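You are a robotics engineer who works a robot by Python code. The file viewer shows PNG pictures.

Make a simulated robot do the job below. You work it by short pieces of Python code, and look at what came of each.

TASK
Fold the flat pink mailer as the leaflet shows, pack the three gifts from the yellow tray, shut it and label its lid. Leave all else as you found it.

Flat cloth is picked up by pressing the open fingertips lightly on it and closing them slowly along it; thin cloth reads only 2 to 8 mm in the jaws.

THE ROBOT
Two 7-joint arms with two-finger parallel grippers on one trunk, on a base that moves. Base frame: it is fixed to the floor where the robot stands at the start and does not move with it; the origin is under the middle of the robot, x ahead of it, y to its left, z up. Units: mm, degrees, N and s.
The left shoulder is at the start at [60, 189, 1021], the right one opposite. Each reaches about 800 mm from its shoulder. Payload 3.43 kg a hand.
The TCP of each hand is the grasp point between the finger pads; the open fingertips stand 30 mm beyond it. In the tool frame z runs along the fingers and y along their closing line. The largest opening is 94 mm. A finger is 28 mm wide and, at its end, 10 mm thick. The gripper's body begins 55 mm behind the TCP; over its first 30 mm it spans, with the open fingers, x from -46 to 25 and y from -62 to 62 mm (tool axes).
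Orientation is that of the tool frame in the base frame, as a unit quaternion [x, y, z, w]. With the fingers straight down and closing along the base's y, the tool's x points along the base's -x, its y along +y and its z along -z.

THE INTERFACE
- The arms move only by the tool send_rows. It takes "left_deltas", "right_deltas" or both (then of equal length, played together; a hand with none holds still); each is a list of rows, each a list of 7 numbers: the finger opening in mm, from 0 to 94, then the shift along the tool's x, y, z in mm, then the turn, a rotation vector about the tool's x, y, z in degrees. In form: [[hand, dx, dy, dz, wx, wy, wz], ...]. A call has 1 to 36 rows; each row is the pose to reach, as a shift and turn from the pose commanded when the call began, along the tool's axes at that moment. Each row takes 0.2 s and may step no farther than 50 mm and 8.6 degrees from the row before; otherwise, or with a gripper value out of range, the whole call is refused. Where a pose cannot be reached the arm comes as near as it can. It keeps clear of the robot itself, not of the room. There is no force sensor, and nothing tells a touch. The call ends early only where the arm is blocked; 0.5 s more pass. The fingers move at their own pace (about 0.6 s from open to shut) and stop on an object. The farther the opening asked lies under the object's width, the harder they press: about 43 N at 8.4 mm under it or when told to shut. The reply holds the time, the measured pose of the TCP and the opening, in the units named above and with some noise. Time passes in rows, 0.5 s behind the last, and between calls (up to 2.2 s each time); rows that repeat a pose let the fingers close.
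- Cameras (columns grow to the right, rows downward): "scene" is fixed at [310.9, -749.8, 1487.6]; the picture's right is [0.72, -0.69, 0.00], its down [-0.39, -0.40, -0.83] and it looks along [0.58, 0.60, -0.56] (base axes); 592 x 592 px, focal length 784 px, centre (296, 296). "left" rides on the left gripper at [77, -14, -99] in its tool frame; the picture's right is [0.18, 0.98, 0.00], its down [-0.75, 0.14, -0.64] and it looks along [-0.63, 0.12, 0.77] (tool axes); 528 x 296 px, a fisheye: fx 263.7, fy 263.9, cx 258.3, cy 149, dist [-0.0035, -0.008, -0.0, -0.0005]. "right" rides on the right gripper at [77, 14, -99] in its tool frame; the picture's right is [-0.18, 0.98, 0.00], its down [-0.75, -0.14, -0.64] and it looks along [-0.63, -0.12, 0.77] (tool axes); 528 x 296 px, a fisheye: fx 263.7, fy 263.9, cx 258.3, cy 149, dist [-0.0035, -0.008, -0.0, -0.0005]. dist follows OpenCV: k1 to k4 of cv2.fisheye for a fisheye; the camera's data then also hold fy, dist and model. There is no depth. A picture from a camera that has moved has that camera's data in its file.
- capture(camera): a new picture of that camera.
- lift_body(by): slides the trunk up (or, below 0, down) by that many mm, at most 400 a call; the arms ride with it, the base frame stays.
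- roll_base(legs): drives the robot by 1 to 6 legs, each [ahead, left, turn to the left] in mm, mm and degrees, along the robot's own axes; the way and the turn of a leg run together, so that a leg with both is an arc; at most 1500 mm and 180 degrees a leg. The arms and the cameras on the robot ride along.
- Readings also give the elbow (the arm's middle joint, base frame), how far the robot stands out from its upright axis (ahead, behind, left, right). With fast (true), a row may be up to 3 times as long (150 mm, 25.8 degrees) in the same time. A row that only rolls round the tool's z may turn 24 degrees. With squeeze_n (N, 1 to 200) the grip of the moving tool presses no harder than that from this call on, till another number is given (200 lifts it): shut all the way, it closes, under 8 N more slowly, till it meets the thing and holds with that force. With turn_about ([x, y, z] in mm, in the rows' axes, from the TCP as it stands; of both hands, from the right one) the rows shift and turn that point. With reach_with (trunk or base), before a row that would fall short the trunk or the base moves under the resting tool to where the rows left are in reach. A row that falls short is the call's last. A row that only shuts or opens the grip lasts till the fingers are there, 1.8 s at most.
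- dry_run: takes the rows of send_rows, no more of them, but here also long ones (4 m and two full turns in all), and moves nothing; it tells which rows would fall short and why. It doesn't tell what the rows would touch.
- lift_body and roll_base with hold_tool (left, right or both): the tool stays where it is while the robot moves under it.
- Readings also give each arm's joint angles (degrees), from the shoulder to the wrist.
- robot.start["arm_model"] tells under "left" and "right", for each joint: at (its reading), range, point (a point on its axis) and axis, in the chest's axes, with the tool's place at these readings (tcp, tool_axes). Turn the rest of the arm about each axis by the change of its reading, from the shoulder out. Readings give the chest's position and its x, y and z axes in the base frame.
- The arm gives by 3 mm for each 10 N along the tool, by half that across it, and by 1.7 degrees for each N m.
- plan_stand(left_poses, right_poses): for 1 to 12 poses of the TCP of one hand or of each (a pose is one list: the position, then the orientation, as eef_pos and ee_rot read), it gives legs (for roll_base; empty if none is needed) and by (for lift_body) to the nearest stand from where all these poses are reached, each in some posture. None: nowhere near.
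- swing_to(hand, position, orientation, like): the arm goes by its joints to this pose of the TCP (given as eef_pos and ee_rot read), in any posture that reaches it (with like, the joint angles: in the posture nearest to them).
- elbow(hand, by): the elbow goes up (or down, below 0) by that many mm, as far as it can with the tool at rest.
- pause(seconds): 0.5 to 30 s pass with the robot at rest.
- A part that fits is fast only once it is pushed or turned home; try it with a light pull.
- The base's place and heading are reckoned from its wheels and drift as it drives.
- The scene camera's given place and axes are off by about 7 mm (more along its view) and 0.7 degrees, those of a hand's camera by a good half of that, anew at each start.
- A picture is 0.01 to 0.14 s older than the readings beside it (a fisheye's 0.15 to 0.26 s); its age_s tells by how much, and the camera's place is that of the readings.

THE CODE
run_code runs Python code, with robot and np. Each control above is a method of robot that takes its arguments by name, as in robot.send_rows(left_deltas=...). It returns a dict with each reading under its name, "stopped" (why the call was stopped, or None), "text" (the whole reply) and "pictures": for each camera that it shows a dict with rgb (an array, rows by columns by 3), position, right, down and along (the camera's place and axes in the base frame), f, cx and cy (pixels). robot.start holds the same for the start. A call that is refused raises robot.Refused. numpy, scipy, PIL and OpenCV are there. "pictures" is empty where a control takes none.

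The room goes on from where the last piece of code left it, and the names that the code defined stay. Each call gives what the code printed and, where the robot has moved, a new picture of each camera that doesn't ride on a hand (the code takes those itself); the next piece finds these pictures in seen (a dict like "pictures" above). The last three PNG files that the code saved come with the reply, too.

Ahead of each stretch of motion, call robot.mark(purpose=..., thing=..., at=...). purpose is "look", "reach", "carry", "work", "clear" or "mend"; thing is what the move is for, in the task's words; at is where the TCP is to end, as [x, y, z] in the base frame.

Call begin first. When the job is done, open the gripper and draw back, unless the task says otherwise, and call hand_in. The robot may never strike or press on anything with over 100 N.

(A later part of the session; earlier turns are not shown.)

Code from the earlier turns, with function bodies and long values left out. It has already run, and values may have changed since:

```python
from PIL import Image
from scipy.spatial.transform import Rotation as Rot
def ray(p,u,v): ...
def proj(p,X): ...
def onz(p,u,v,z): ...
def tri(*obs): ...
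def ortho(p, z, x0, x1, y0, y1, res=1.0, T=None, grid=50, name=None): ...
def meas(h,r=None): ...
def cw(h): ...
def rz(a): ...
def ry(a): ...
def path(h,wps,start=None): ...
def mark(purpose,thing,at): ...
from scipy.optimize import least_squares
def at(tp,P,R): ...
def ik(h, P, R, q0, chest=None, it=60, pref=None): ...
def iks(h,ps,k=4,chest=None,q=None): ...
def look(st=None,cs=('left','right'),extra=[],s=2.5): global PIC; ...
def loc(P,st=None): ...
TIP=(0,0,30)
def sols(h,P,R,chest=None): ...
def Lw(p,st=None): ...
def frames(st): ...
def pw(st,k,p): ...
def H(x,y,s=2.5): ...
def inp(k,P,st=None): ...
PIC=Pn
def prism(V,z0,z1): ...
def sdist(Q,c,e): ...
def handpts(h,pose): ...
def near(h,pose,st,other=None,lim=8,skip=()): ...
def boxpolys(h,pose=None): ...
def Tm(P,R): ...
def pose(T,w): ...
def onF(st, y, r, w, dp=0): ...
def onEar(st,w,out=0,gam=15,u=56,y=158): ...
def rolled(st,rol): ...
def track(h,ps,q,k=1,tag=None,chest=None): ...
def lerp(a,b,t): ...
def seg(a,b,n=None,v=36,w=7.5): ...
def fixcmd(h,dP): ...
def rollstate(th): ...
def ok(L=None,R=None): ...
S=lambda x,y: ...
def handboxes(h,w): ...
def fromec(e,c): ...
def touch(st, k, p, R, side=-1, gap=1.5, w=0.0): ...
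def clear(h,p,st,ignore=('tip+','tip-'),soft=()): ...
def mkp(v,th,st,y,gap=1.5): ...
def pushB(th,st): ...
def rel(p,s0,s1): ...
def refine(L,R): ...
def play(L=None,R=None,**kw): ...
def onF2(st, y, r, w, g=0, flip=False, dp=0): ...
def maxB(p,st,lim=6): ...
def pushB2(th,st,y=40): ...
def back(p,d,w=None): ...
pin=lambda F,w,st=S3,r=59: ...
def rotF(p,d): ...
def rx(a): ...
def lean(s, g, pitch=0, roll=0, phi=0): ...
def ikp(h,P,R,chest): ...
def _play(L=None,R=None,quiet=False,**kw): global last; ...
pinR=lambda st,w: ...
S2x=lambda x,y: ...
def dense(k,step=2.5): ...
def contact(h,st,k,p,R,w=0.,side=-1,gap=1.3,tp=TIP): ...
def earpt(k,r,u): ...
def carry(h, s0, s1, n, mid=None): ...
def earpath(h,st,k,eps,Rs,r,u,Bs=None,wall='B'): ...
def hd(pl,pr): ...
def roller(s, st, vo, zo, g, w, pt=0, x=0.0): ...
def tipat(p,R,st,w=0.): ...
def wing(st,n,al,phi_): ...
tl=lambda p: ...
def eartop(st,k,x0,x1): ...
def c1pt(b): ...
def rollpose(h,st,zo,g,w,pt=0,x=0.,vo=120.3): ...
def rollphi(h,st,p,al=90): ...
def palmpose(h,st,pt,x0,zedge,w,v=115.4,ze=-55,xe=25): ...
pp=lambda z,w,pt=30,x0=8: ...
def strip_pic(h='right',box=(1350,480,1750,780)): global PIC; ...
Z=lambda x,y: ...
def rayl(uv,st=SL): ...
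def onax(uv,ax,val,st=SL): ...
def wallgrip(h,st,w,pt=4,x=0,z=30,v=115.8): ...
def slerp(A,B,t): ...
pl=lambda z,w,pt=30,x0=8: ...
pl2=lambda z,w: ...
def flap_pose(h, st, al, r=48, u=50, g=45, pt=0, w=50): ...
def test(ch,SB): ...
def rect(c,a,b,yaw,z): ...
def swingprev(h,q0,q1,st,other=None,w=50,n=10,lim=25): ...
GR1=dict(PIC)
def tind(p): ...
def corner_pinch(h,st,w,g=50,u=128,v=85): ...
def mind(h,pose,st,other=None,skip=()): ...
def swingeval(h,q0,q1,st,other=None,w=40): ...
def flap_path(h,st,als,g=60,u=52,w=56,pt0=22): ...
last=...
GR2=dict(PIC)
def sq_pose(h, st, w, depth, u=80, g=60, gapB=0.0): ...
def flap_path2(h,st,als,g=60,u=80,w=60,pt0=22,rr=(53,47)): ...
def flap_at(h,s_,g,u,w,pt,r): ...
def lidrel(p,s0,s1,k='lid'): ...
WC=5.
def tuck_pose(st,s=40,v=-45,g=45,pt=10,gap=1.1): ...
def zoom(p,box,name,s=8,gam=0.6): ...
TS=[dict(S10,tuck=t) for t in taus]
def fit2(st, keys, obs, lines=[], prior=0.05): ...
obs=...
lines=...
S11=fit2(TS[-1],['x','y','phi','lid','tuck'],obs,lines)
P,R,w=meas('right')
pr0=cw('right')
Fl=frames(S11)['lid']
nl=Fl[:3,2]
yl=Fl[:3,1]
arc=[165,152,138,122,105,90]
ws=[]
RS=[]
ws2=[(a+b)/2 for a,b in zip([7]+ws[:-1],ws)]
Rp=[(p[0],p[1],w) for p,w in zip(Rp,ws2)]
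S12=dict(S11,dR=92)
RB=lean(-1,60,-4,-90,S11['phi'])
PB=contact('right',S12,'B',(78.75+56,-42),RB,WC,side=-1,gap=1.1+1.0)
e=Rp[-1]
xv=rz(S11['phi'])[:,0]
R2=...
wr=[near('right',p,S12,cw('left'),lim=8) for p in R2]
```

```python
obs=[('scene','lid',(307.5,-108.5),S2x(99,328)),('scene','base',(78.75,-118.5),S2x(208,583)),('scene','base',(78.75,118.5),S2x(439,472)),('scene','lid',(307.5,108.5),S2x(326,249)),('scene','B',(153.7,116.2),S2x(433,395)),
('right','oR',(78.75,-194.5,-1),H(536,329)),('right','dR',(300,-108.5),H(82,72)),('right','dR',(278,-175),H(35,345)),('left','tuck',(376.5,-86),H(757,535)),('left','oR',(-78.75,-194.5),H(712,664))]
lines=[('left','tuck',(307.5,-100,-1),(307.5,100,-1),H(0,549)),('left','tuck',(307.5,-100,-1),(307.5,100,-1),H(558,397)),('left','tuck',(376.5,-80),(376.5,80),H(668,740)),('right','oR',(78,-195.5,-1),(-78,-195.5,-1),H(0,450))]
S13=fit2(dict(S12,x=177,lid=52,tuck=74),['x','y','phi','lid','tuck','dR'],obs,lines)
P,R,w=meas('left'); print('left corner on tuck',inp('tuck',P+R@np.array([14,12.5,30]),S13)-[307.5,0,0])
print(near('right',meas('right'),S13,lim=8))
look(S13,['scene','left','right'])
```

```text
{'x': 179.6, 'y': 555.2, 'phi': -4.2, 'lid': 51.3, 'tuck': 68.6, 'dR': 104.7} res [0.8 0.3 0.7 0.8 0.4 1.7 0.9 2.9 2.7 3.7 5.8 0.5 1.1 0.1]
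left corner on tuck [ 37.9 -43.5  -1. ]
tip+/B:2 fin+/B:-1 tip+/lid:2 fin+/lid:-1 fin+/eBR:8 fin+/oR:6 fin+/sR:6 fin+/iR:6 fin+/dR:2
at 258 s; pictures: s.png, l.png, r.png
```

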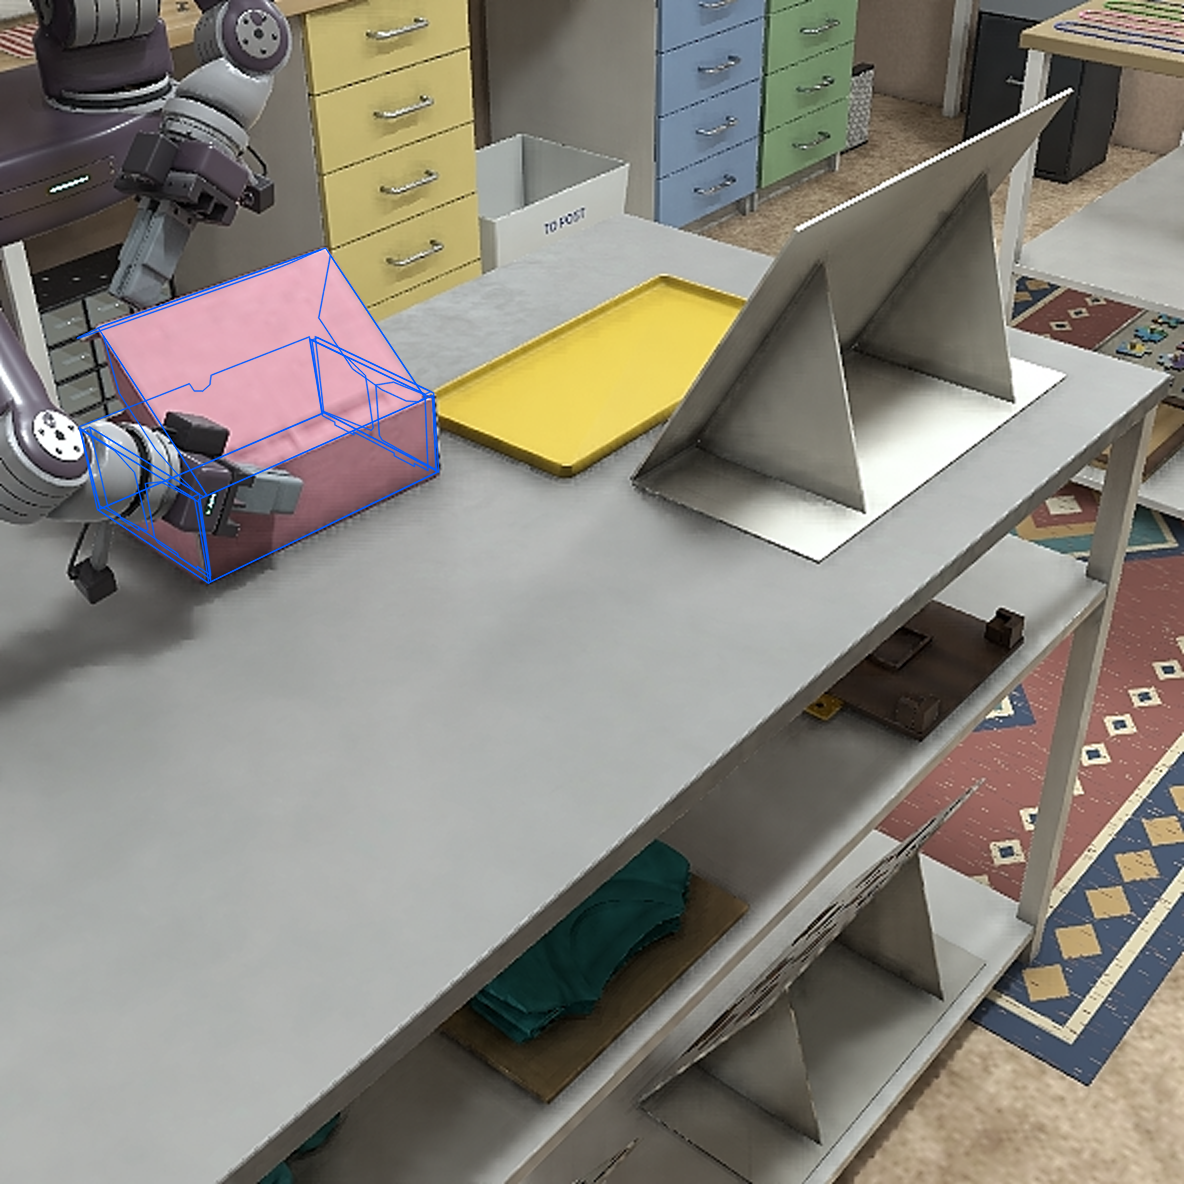

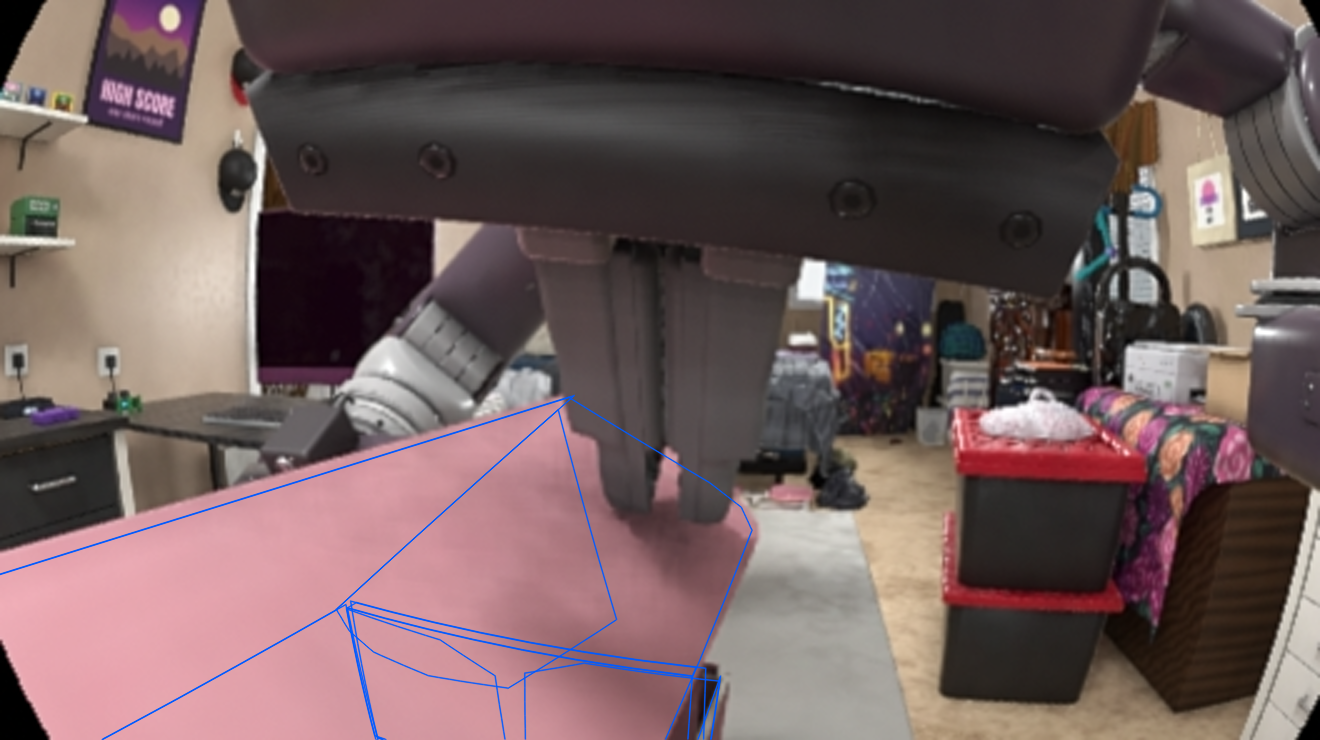

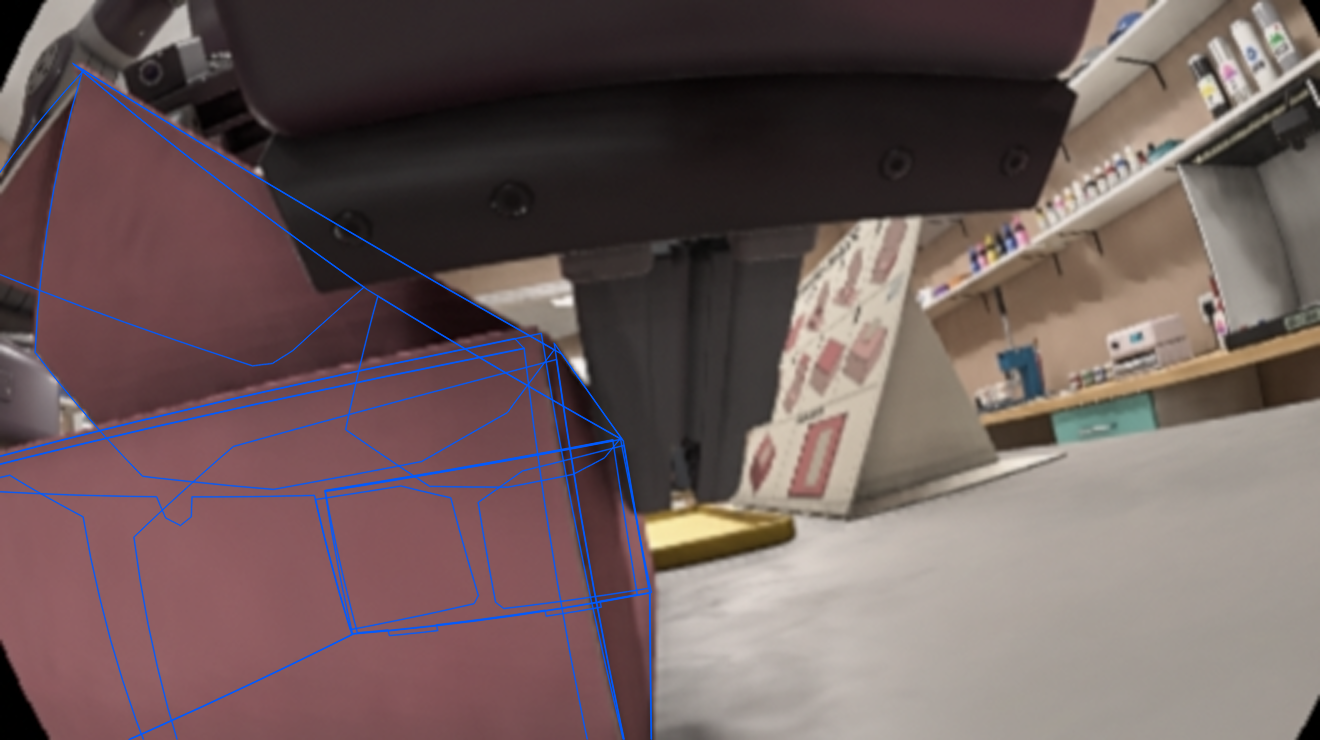

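```python
pl0=cw('left'); Pm,Rm,_=meas('left'); TPc=np.array([14,12.5,30.]); c_t=inp('tuck',Pm+Rm@TPc,S13); off=pl0[0]-Pm
def tp_at(s,dn=0.): return (pw(s,'tuck',c_t+[0,0,dn])-pl0[1]@TPc+off,pl0[1],WC)
seq=[(51.5,78),(52,88),(54,97),(57,103),(60.5,105)]; CS=[dict(S13,lid=a,tuck=b,dR=100) for a,b in seq]; Lp=[tp_at(s) for s in CS]
for p,s in zip(Lp,CS): print(p[0].round(),'tip',loc(pw(s,'tuck',(376.5,0)),s).round(),near('left',p,s,cw('right'),lim=8))
iks('left',Lp,5)
if ok(Lp):
    mark('work','tuck of the lid',Lp[-1][0]); play(Lp)
look(CS[-1],['scene','left','right'])
```

```text
[ 92. 530. 181.] tip [-91.  -0. 133.] tip+/tuck:2
[ 96. 529. 175.] tip [-84.  -0. 123.] tip+/tuck:2
[ 98. 529. 166.] tip [-76.   0. 111.] tip+/tuck:2
[ 99. 529. 157.] tip [-71.  -0. 100.] tip+/tuck:2
[ 97. 529. 148.] tip [-70.   0.  90.] tip+/tuck:2 fin+/tuck:7
left 4 [ 97. 529. 148.] [-11.  29.  18. 118. -83. -42.  11.] 0.0
left at [ 96.5 528.2 145.6] err [-0.8 -1.  -2.4] rot err [-0.   0.4  0. ] w 5.0 q [-10.9, 26.0, 23.0, 115.1, -84.5, -42.0, 12.9]
right at [270.7 476.8  75.2] err [-1.3 -0.7  1.9] rot err [0.1 0.  0.1] w 3.8 q [5.6, 68.6, 23.7, 40.8, -117.2, -75.0, 50.8]
chest [-303.9  556.1  320. ] t 259.4
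at 259 s; pictures: scene, s.png, l.png, r.png
```

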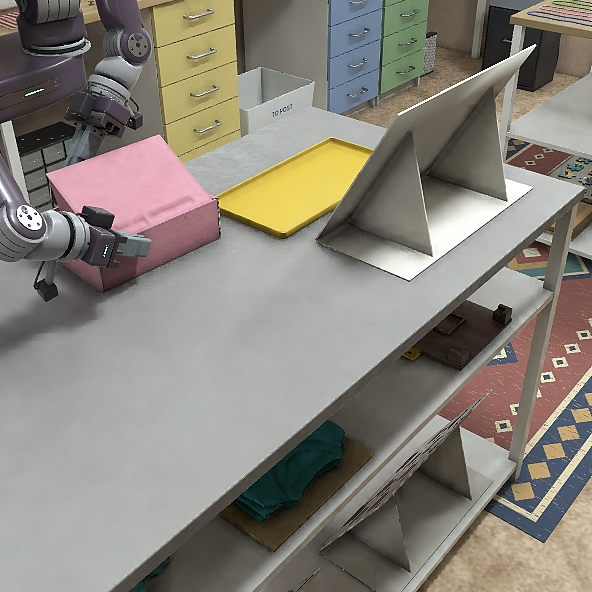

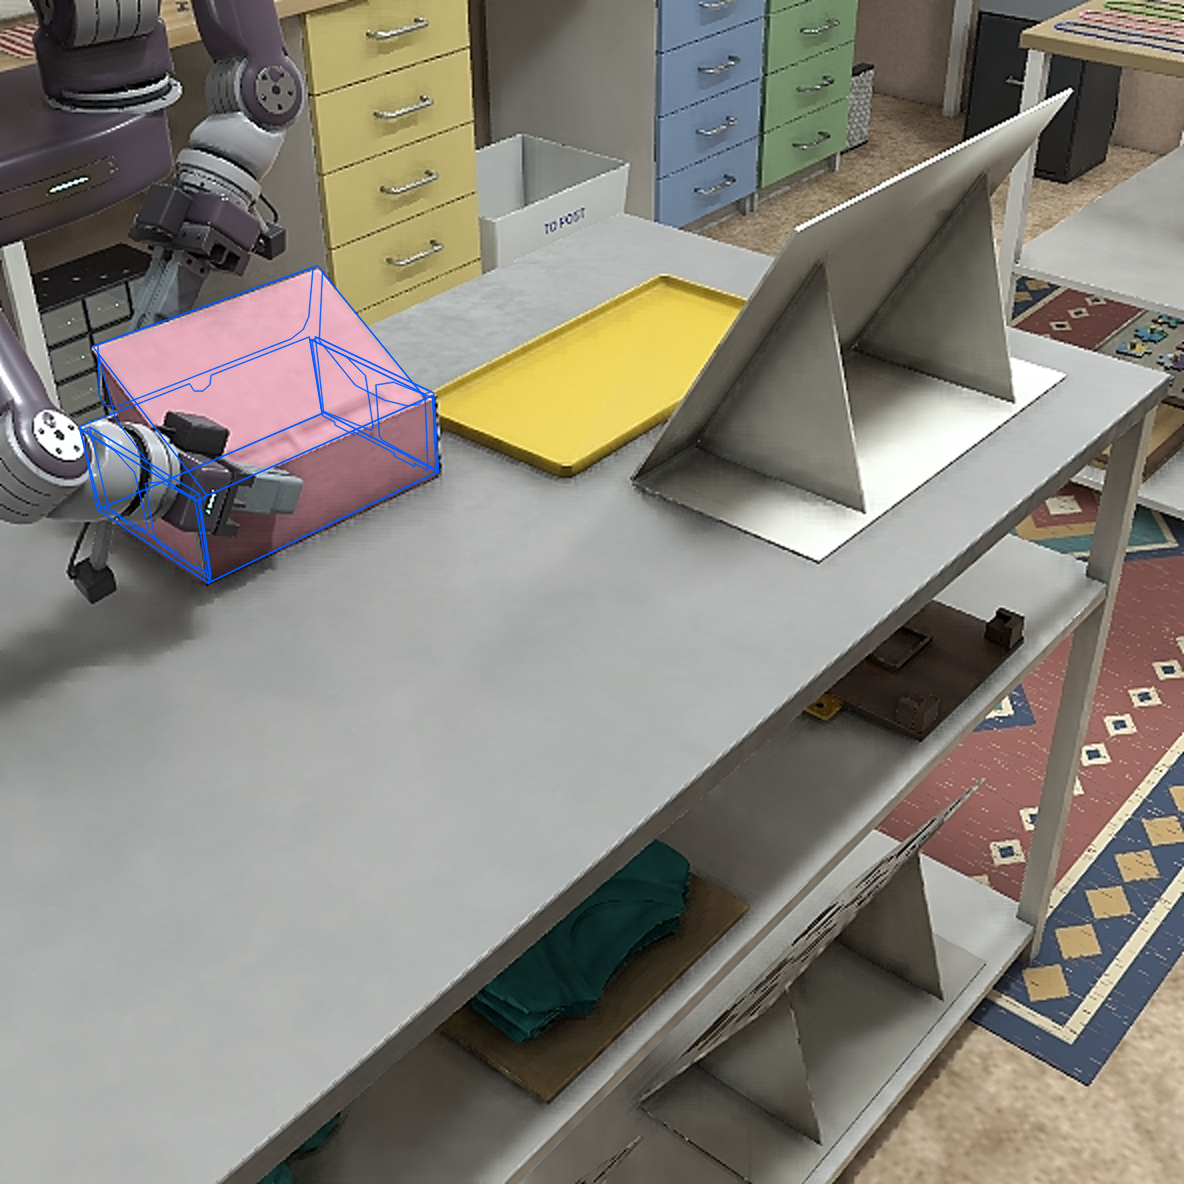

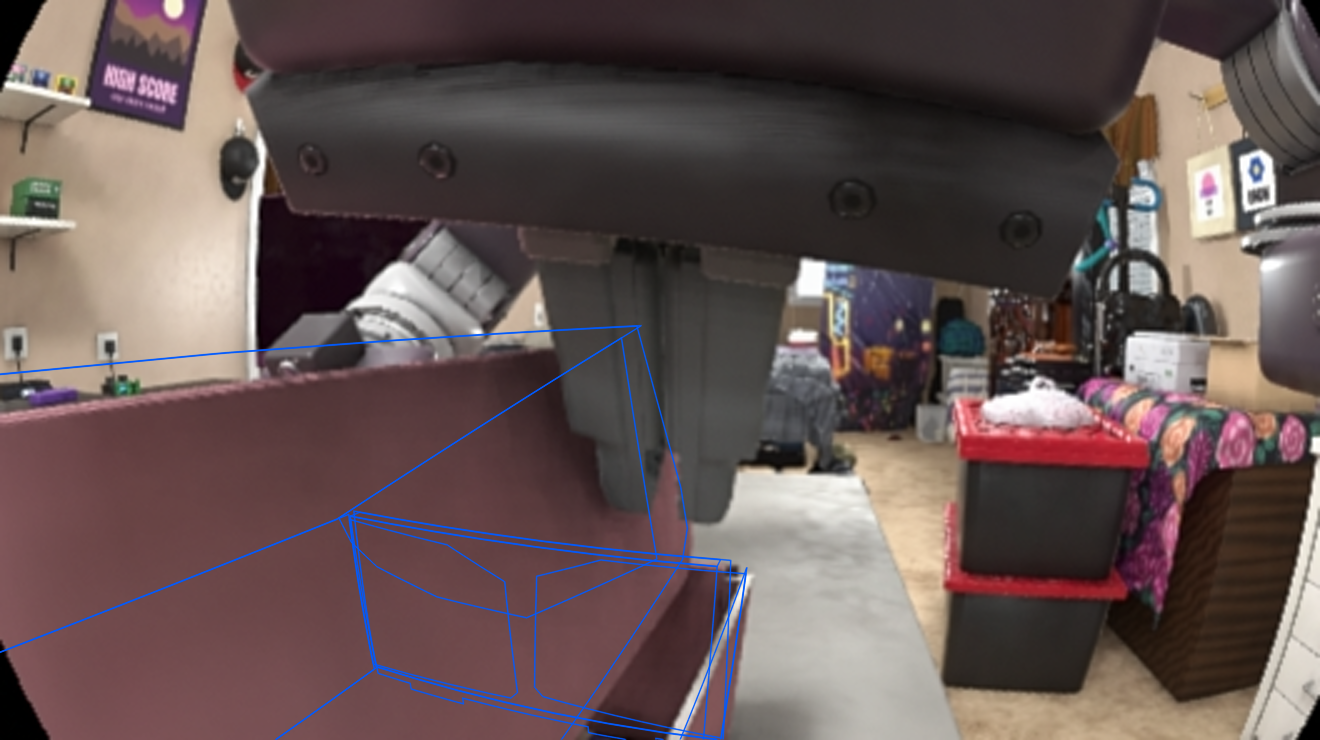

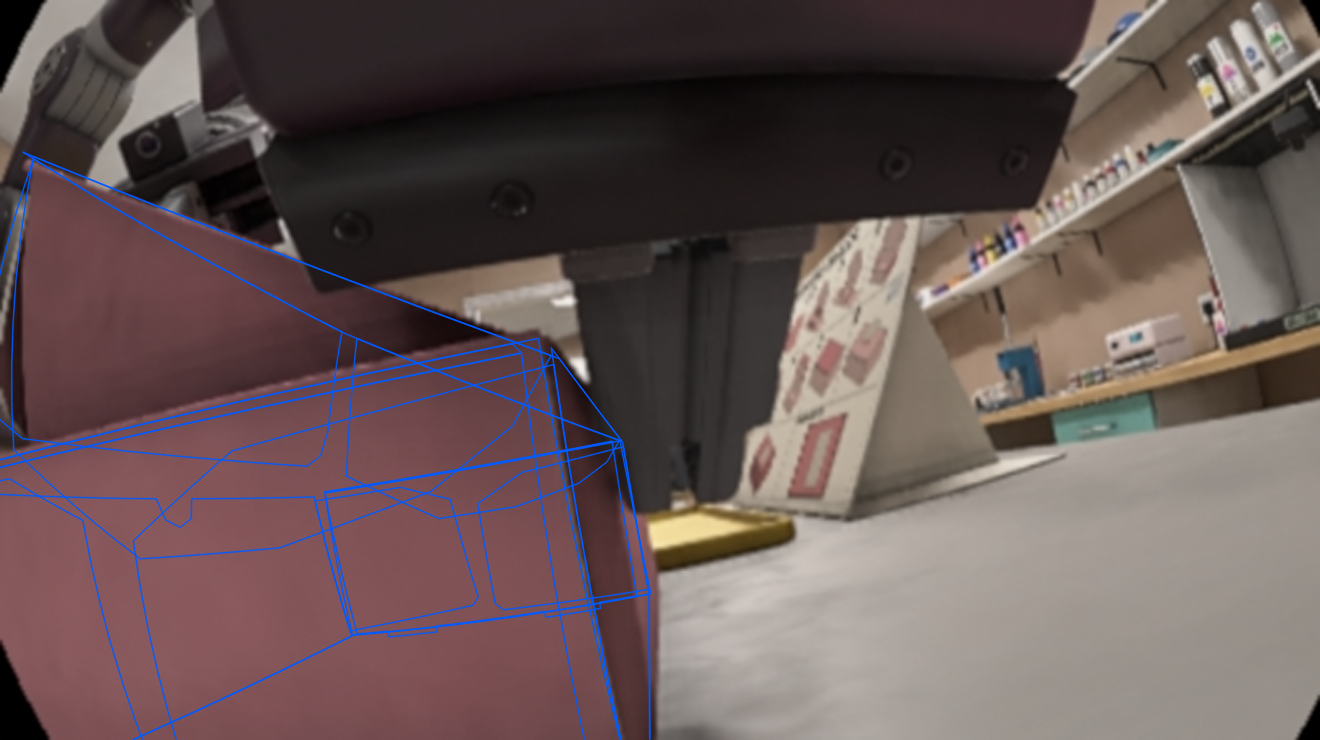

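```python
seq=[(64,104.5),(68,103),(71.8,101.5)]; CS=[dict(S13,lid=a,tuck=b,dR=102) for a,b in seq]; Lp=[tp_at(s) for s in CS]; xv=rz(S13['phi'])[:,0]
Lp+=[(Lp[-1][0]-xv*7,Lp[-1][1],WC),(Lp[-1][0]-xv*18+[0,0,8],Lp[-1][1],WC)]
for p in Lp: print(p[0].round(),(p[0]+p[1]@np.array([14,-12.5,30]))[2].round(1),near('left',(p[0]+[0,0,-2.4],p[1],p[2]),CS[-1],cw('right'),lim=6,skip=('tuck','lid','dL','dR')))
if ok(Lp):
    mark('work','tuck of the lid',Lp[2][0]); play(Lp)
S14=dict(CS[-1],lid=73,tuck=94)
look(S14,['scene','left','right'])
```

```text
[ 95. 529. 139.] 106.9 
[ 92. 530. 129.] 96.9 
[ 89. 530. 119.] 87.1 
[ 82. 530. 119.] 87.1 
[ 71. 531. 127.] 95.1 
left at [ 69.5 530.8 125. ] err [-2.  -0.3 -2.4] rot err [0.1 0.1 0.3] w 5.4 q [-11.5, 24.7, 28.6, 117.3, -76.4, -42.9, 2.8]
right at [270.6 476.9  74.8] err [-1.5 -0.5  1.5] rot err [-0.1 -0.  -0. ] w 4.2 q [5.6, 68.3, 23.9, 41.0, -117.2, -74.9, 50.6]
chest [-303.4  556.2  320.1] t 261.3
at 261 s; pictures: scene, s.png, l.png, r.png
```

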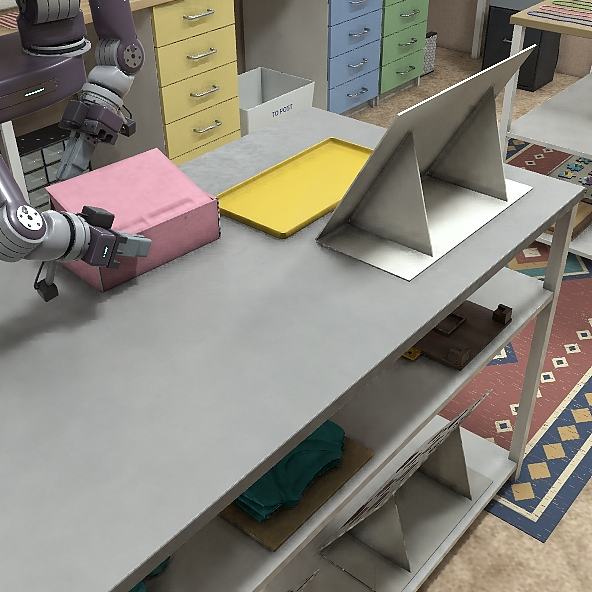

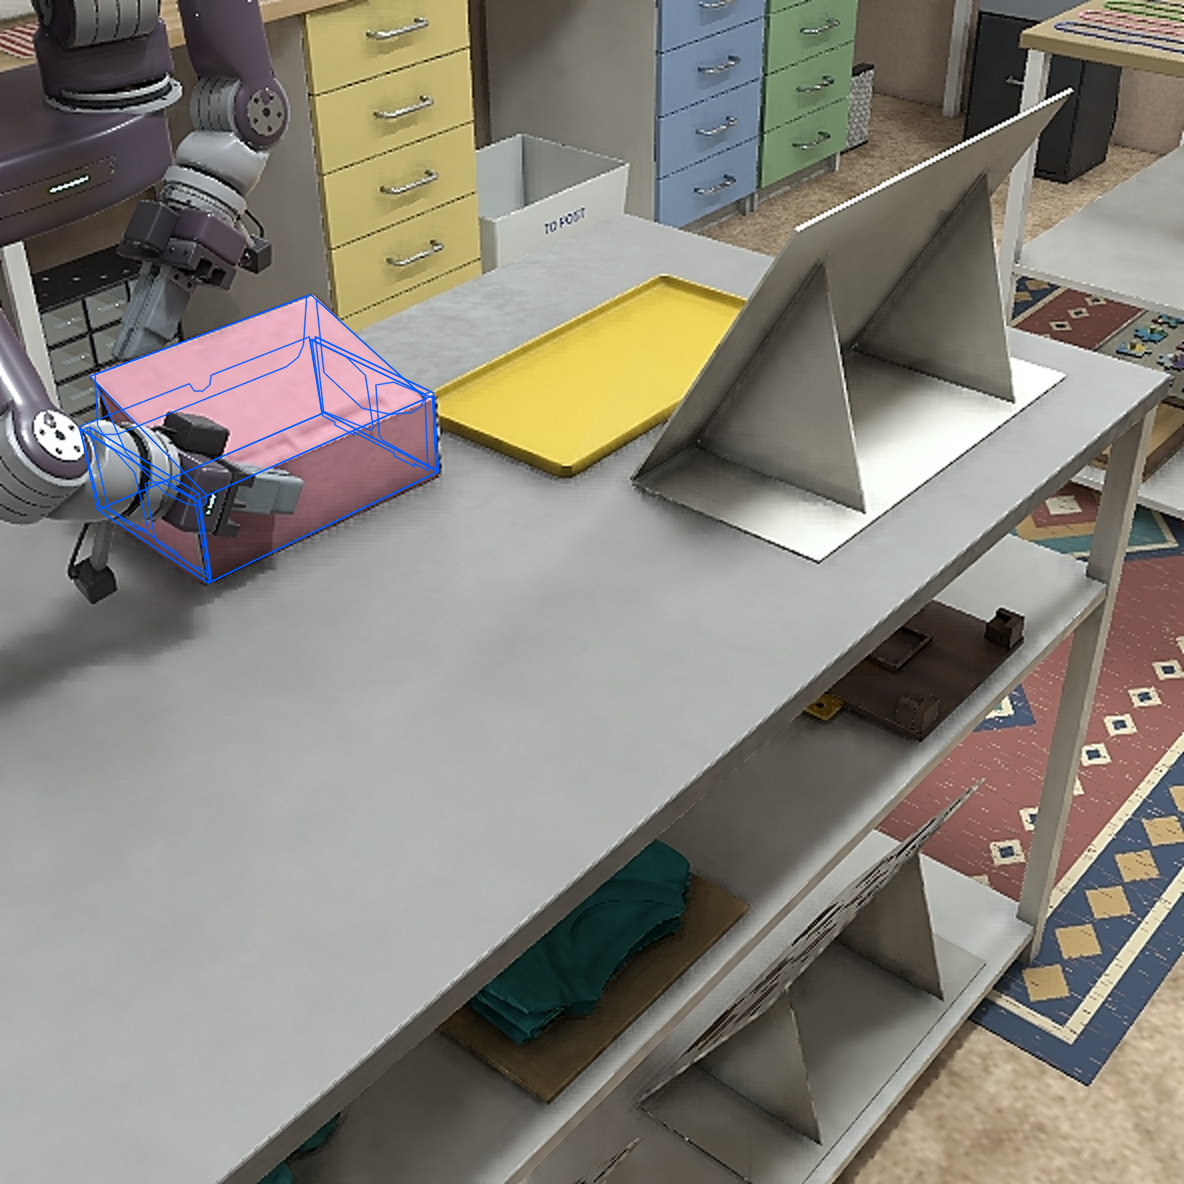

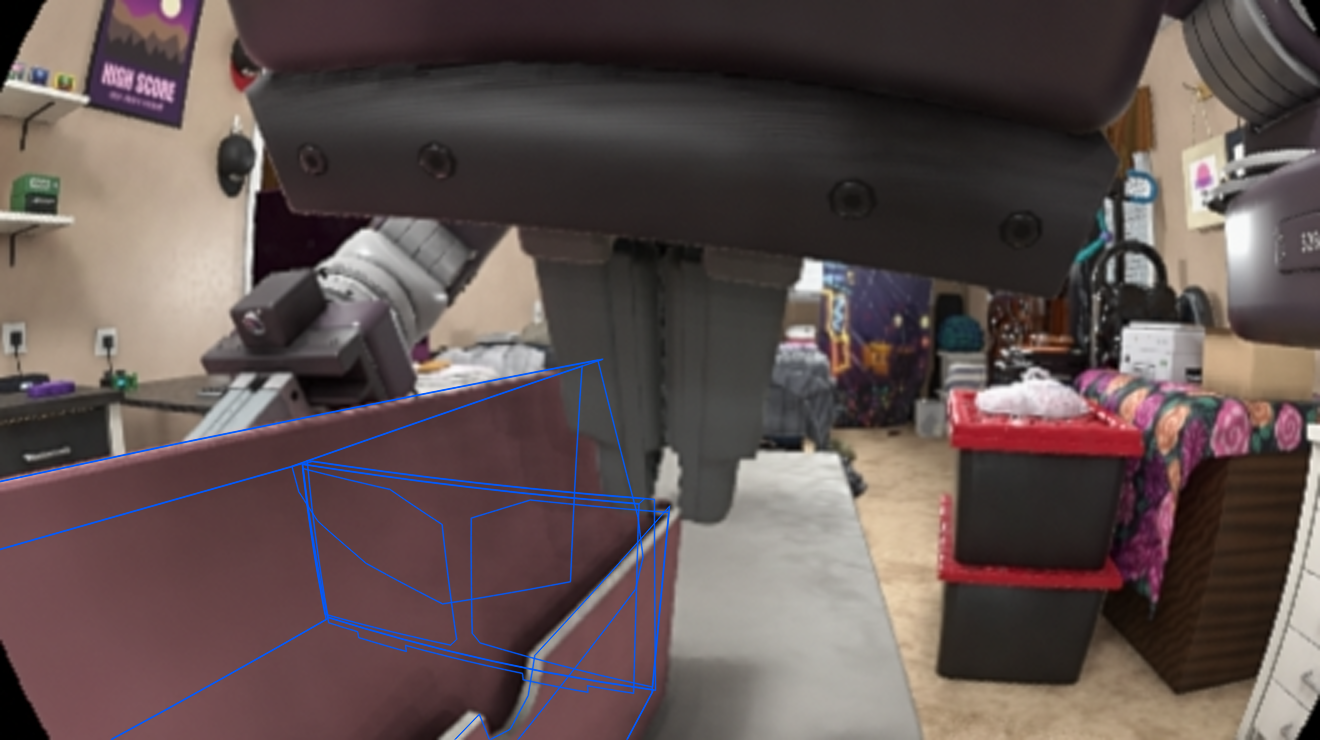

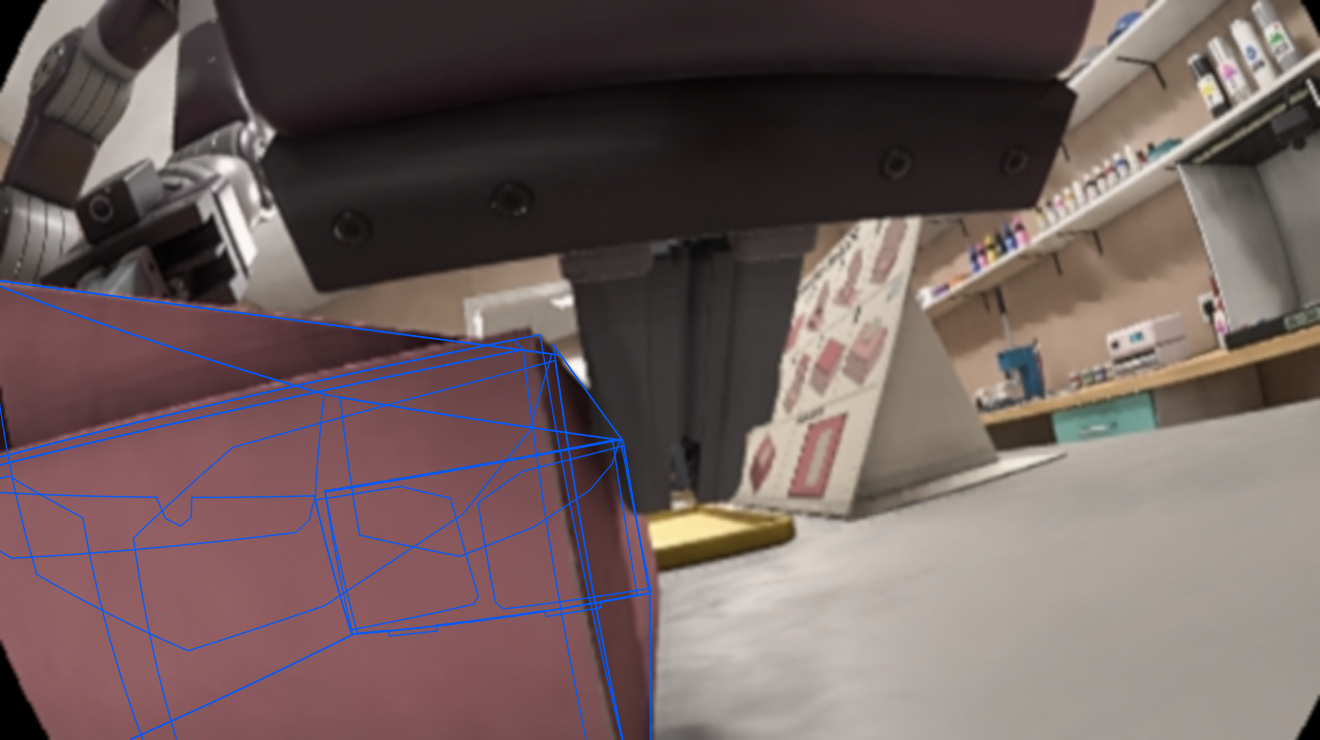

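```python
for n,a,b in [('FL',(1096,326),(1029,366)),('FR',(1216,302),(1176,335)),('NL',(1239,543),(1168,620)),('bar top',(1172,482),(1095,548)),('bar low',(1180,499),(1104,567)),('disp NL bottom',(1099,589),(1022,648)),('disp FL top',(1028,305),(958,341))]:
    print(n,*tri((GR1['right'],*H(*a)),(GR2['right'],*H(*b))))
print('NR',onz(GR2['right'],*H(1317,545),74))
a=ortho(GR2['right'],74,160,350,20,190,res=0.25,grid=10); b=ortho(GR1['right'],74,160,350,20,190,res=0.25,grid=10)
Image.fromarray(np.concatenate([a,b],1)).save('a.png')
zoom(GR2['right'],(370,110,528,270),'z.png',s=6,gam=1)
zoom(GR2['left'],(355,140,430,200),'y.png',s=12,gam=1)
```

```text
FL [305.6 142.6  66.6] [0.8, 0.8]
FR [347.3  42.6  46.5] [1.4, 1.4]
NL [186.  119.4  67.6] [1.1, 1.1]
bar top [215.6 139.2  67.5] [0.9, 0.9]
bar low [210.  136.1  64.2] [1.0, 1.0]
disp NL bottom [211.  150.1   3.3] [0.8, 0.8]
disp FL top [331.1 168.8  60.2] [0.8, 0.8]
NR [198.1  49.   74. ]
at 261 s; pictures: a.png, z.png, y.png
```

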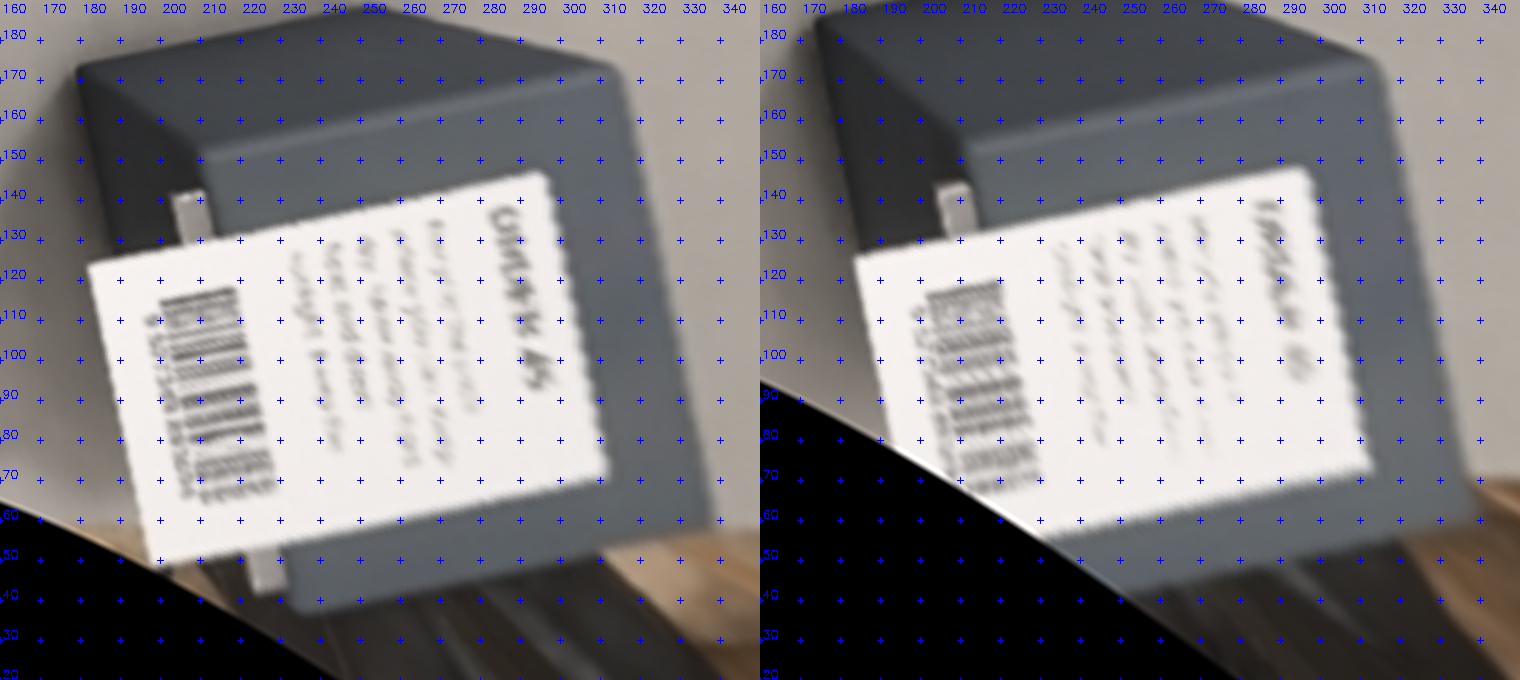

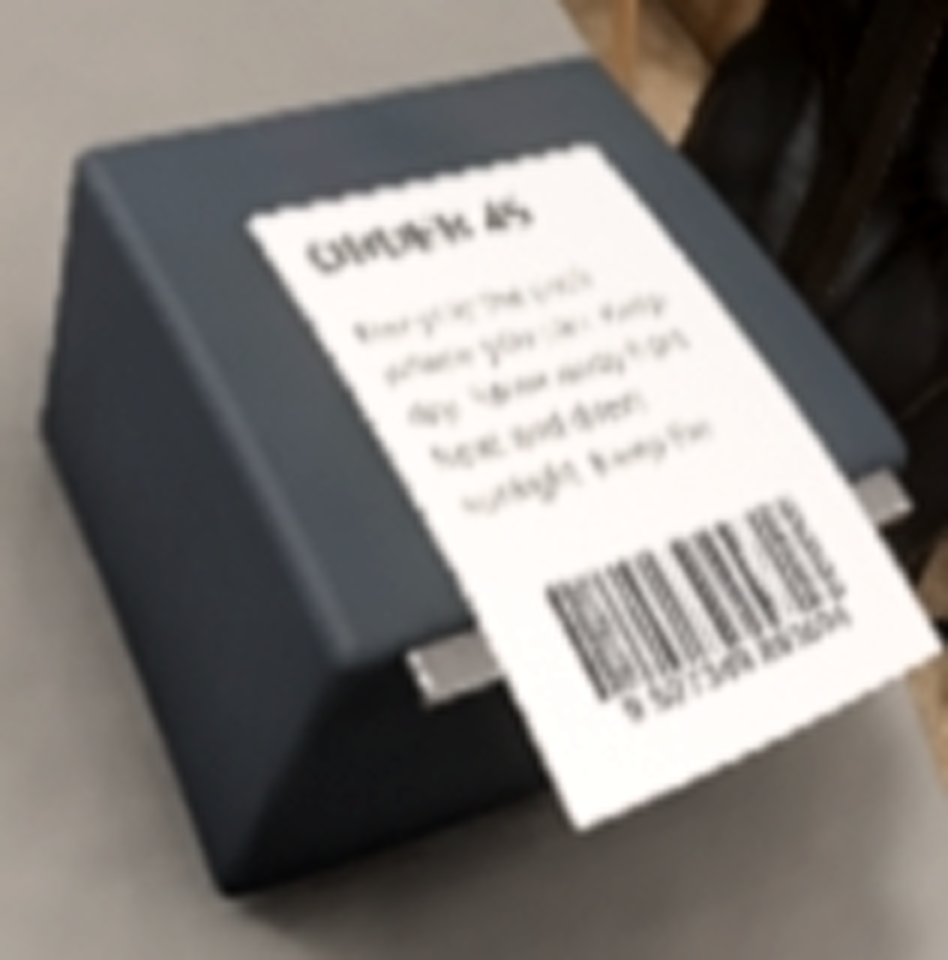

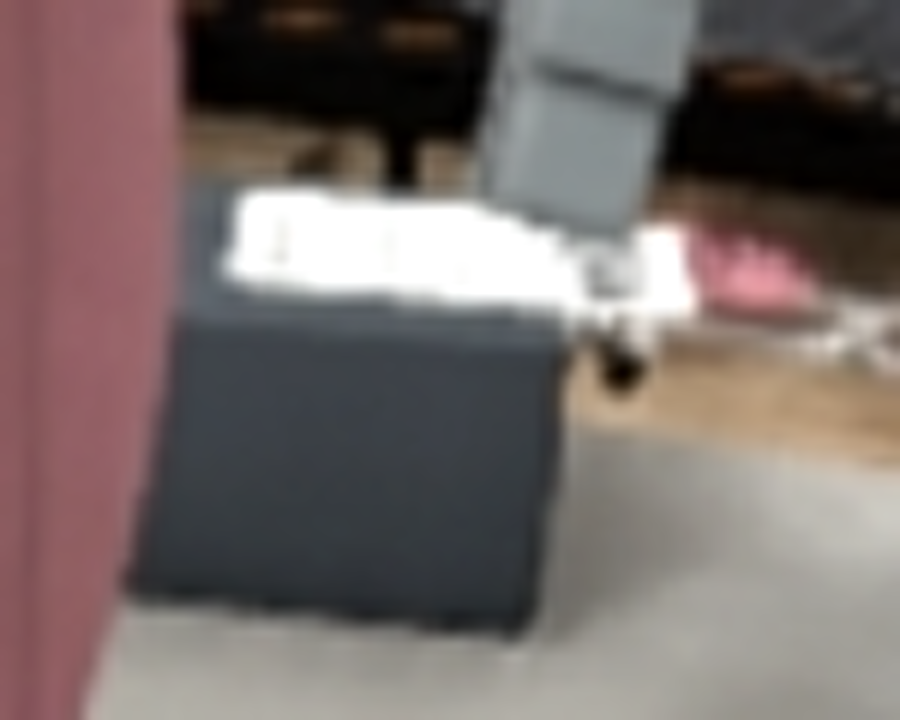

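```python
LY=11.6; LN=np.array([190.,85.8,74.]); la=rz(LY)[:,0]     # label: middle of its near edge, and its axis
def Rlab(yaw,down=0):
    z=rz(yaw)@np.array([np.cos(np.radians(down)),0,-np.sin(np.radians(down))]); x=rz(yaw)[:,1]; return np.c_[x,np.cross(z,x),z]
RLb=Rlab(LY); pre=(at(TIP,LN-la*30,RLb),RLb,24)
print([q.round() for q in sols('right',pre[0],RLb)])
Rpl=Rlab(S14['phi'],9); Ppl=at(TIP,Lw((-38,-19,93),S14),Rpl); print(Ppl.round(),[q.round() for q in sols('right',Ppl,Rpl)])
r0=cw('right'); print('turn',np.degrees(np.linalg.norm(Rot.from_matrix(r0[1].T@RLb).as_rotvec())))
Rp=path('right',[(r0[0]+[5,-22,22],r0[1],WC,1),((255,370,165),slerp(r0[1],RLb,0.2),10),((190,220,165),slerp(r0[1],RLb,0.6),20),((135,110,115),slerp(r0[1],RLb,0.88),24),(pre[0],RLb,24,3)])
q=np.array(last['right_joint angles'])
for p in Rp:
    q,e=ik('right',p[0],p[1],q); print(p[0].round(),q.round(),round(e,1),near('right',p,S14,cw('left'),lim=15))
print(ok(None,Rp))
```

```text
[array([ 60.,  67.,  27.,  77., -73., -87.,  99.])]
[111. 541.  98.] [array([-52.,  49.,  36., 108.,  53., -90., 102.])]
turn 129.59373126253433
[277. 455.  95.] [   8.   66.   28.   34. -119.  -79.   54.] 0.0 tip+/B:9 fin+/B:9 tip+/lid:9 fin+/lid:9 fin+/dR:12
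[272. 434. 113.] [  11.   62.   32.   35. -116.  -81.   56.] 0.0 tip+/B:12 tip+/lid:12
[266. 413. 130.] [  14.   59.   35.   38. -114.  -83.   57.] 0.0 
[261. 391. 148.] [  17.   56.   35.   42. -111.  -85.   59.] 0.0 
[255. 370. 165.] [  20.   54.   35.   46. -108.  -87.   61.] 0.0 
[246. 349. 165.] [  24.   53.   35.   50. -105.  -89.   61.] 0.0 
[236. 327. 165.] [  27.   53.   35.   54. -102.  -90.   62.] 0.0 
[227. 306. 165.] [  30.   53.   35.   58. -100.  -91.   64.] 0.0 
[218. 284. 165.] [ 33.  54.  34.  61. -97. -92.  66.] 0.0 
[209. 263. 165.] [ 37.  54.  34.  64. -95. -93.  68.] 0.0 
[199. 241. 165.] [ 40.  54.  34.  67. -93. -94.  70.] 0.0 
[190. 220. 165.] [ 43.  54.  34.  70. -90. -95.  74.] 0.0 
[179. 198. 155.] [ 46.  55.  34.  71. -88. -95.  76.] 0.0 
[168. 176. 145.] [ 49.  56.  34.  72. -87. -95.  80.] 0.0 
[157. 154. 135.] [ 52.  57.  34.  73. -85. -94.  83.] 0.0 
[146. 132. 125.] [ 55.  58.  34.  73. -83. -93.  87.] 0.0 
[135. 110. 115.] [ 58.  59.  35.  74. -81. -92.  91.] 0.0 
[134.  98. 101.] [ 59.  60.  35.  72. -78. -90.  94.] 0.0 
[132.  86.  88.] [ 59.  62.  36.  71. -76. -89.  97.] 0.0 
[131.  74.  74.] [ 60.  63.  36.  70. -73. -87. 101.] 0.0 
True
at 261 s; pictures: scene
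```

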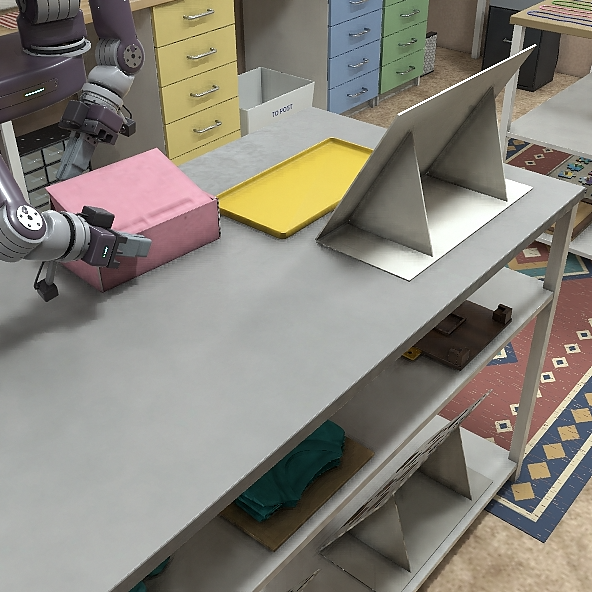

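```python
pl0=cw('left'); FC=np.array([14,-12.5,30.]); Pm,Rm,_=meas('left'); off=(pl0[0]-Pm)*0.6
def press_at(lid,u=133,v=-12,dn=0.,st=None):
    s=dict(st or S14,lid=lid); return (pw(s,'lid',(153.7+u,v,-1.05-dn))-pl0[1]@FC+off,pl0[1],WC)
top=press_at(73,dn=10)
Lp=path('left',[(pl0[0]+[2,4,36],pl0[1],WC,1),(pl0[0]+[22,16,46],pl0[1],WC,1),(top[0]+[-6,0,4],pl0[1],WC,1)])+[press_at(a) for a in(74,79,84,88,91,92.5)]
ls=[73,73,73,74,79,84,88,91,92.5]
for p,a in zip(Lp,ls): print(p[0].round(),(p[0]+p[1]@FC-off)[2].round(1),near('left',(p[0]-off,p[1],p[2]),dict(S14,lid=a,tuck=90),lim=6))
if ok(Lp,Rp):
    mark('work','lid of the mailer',Lp[-1][0]); play(Lp,Rp)
S15=dict(S14,lid=91.5,tuck=87,dR=95)
look(S15,['scene','left','right'],extra=[rect(LN[:2]+la[:2]*58,116,77,LY,74)])
```

```text
[ 73. 535. 163.] 129.6 
[ 93. 547. 173.] 139.6 
[117. 553. 170.] 136.5 
[140. 558. 167.] 133.4 
[142. 559. 151.] 117.7 
[139. 559. 140.] 106.5 
[137. 559. 129.] 95.1 
[136. 559. 120.] 85.9 
[136. 559. 113.] 78.9 tip-/lid:5
left at [134.2 556.5 113.7] err [-1.6 -2.7  4.5] rot err [-0.3  0.2  0.1] w 5.7 q [-4.4, 36.0, 21.4, 106.5, -90.7, -44.1, 13.1]
right at [129.7  73.2  73.7] err [-1.5 -0.5 -0.3] rot err [ 0.2 -0.1 -0.2] w 24.2 q [59.7, 63.9, 33.9, 71.7, -73.1, -87.1, 100.0]
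chest [-306.6  555.1  319.8] t 266.4
at 266 s; pictures: scene, s.png, l.png, r.png
```

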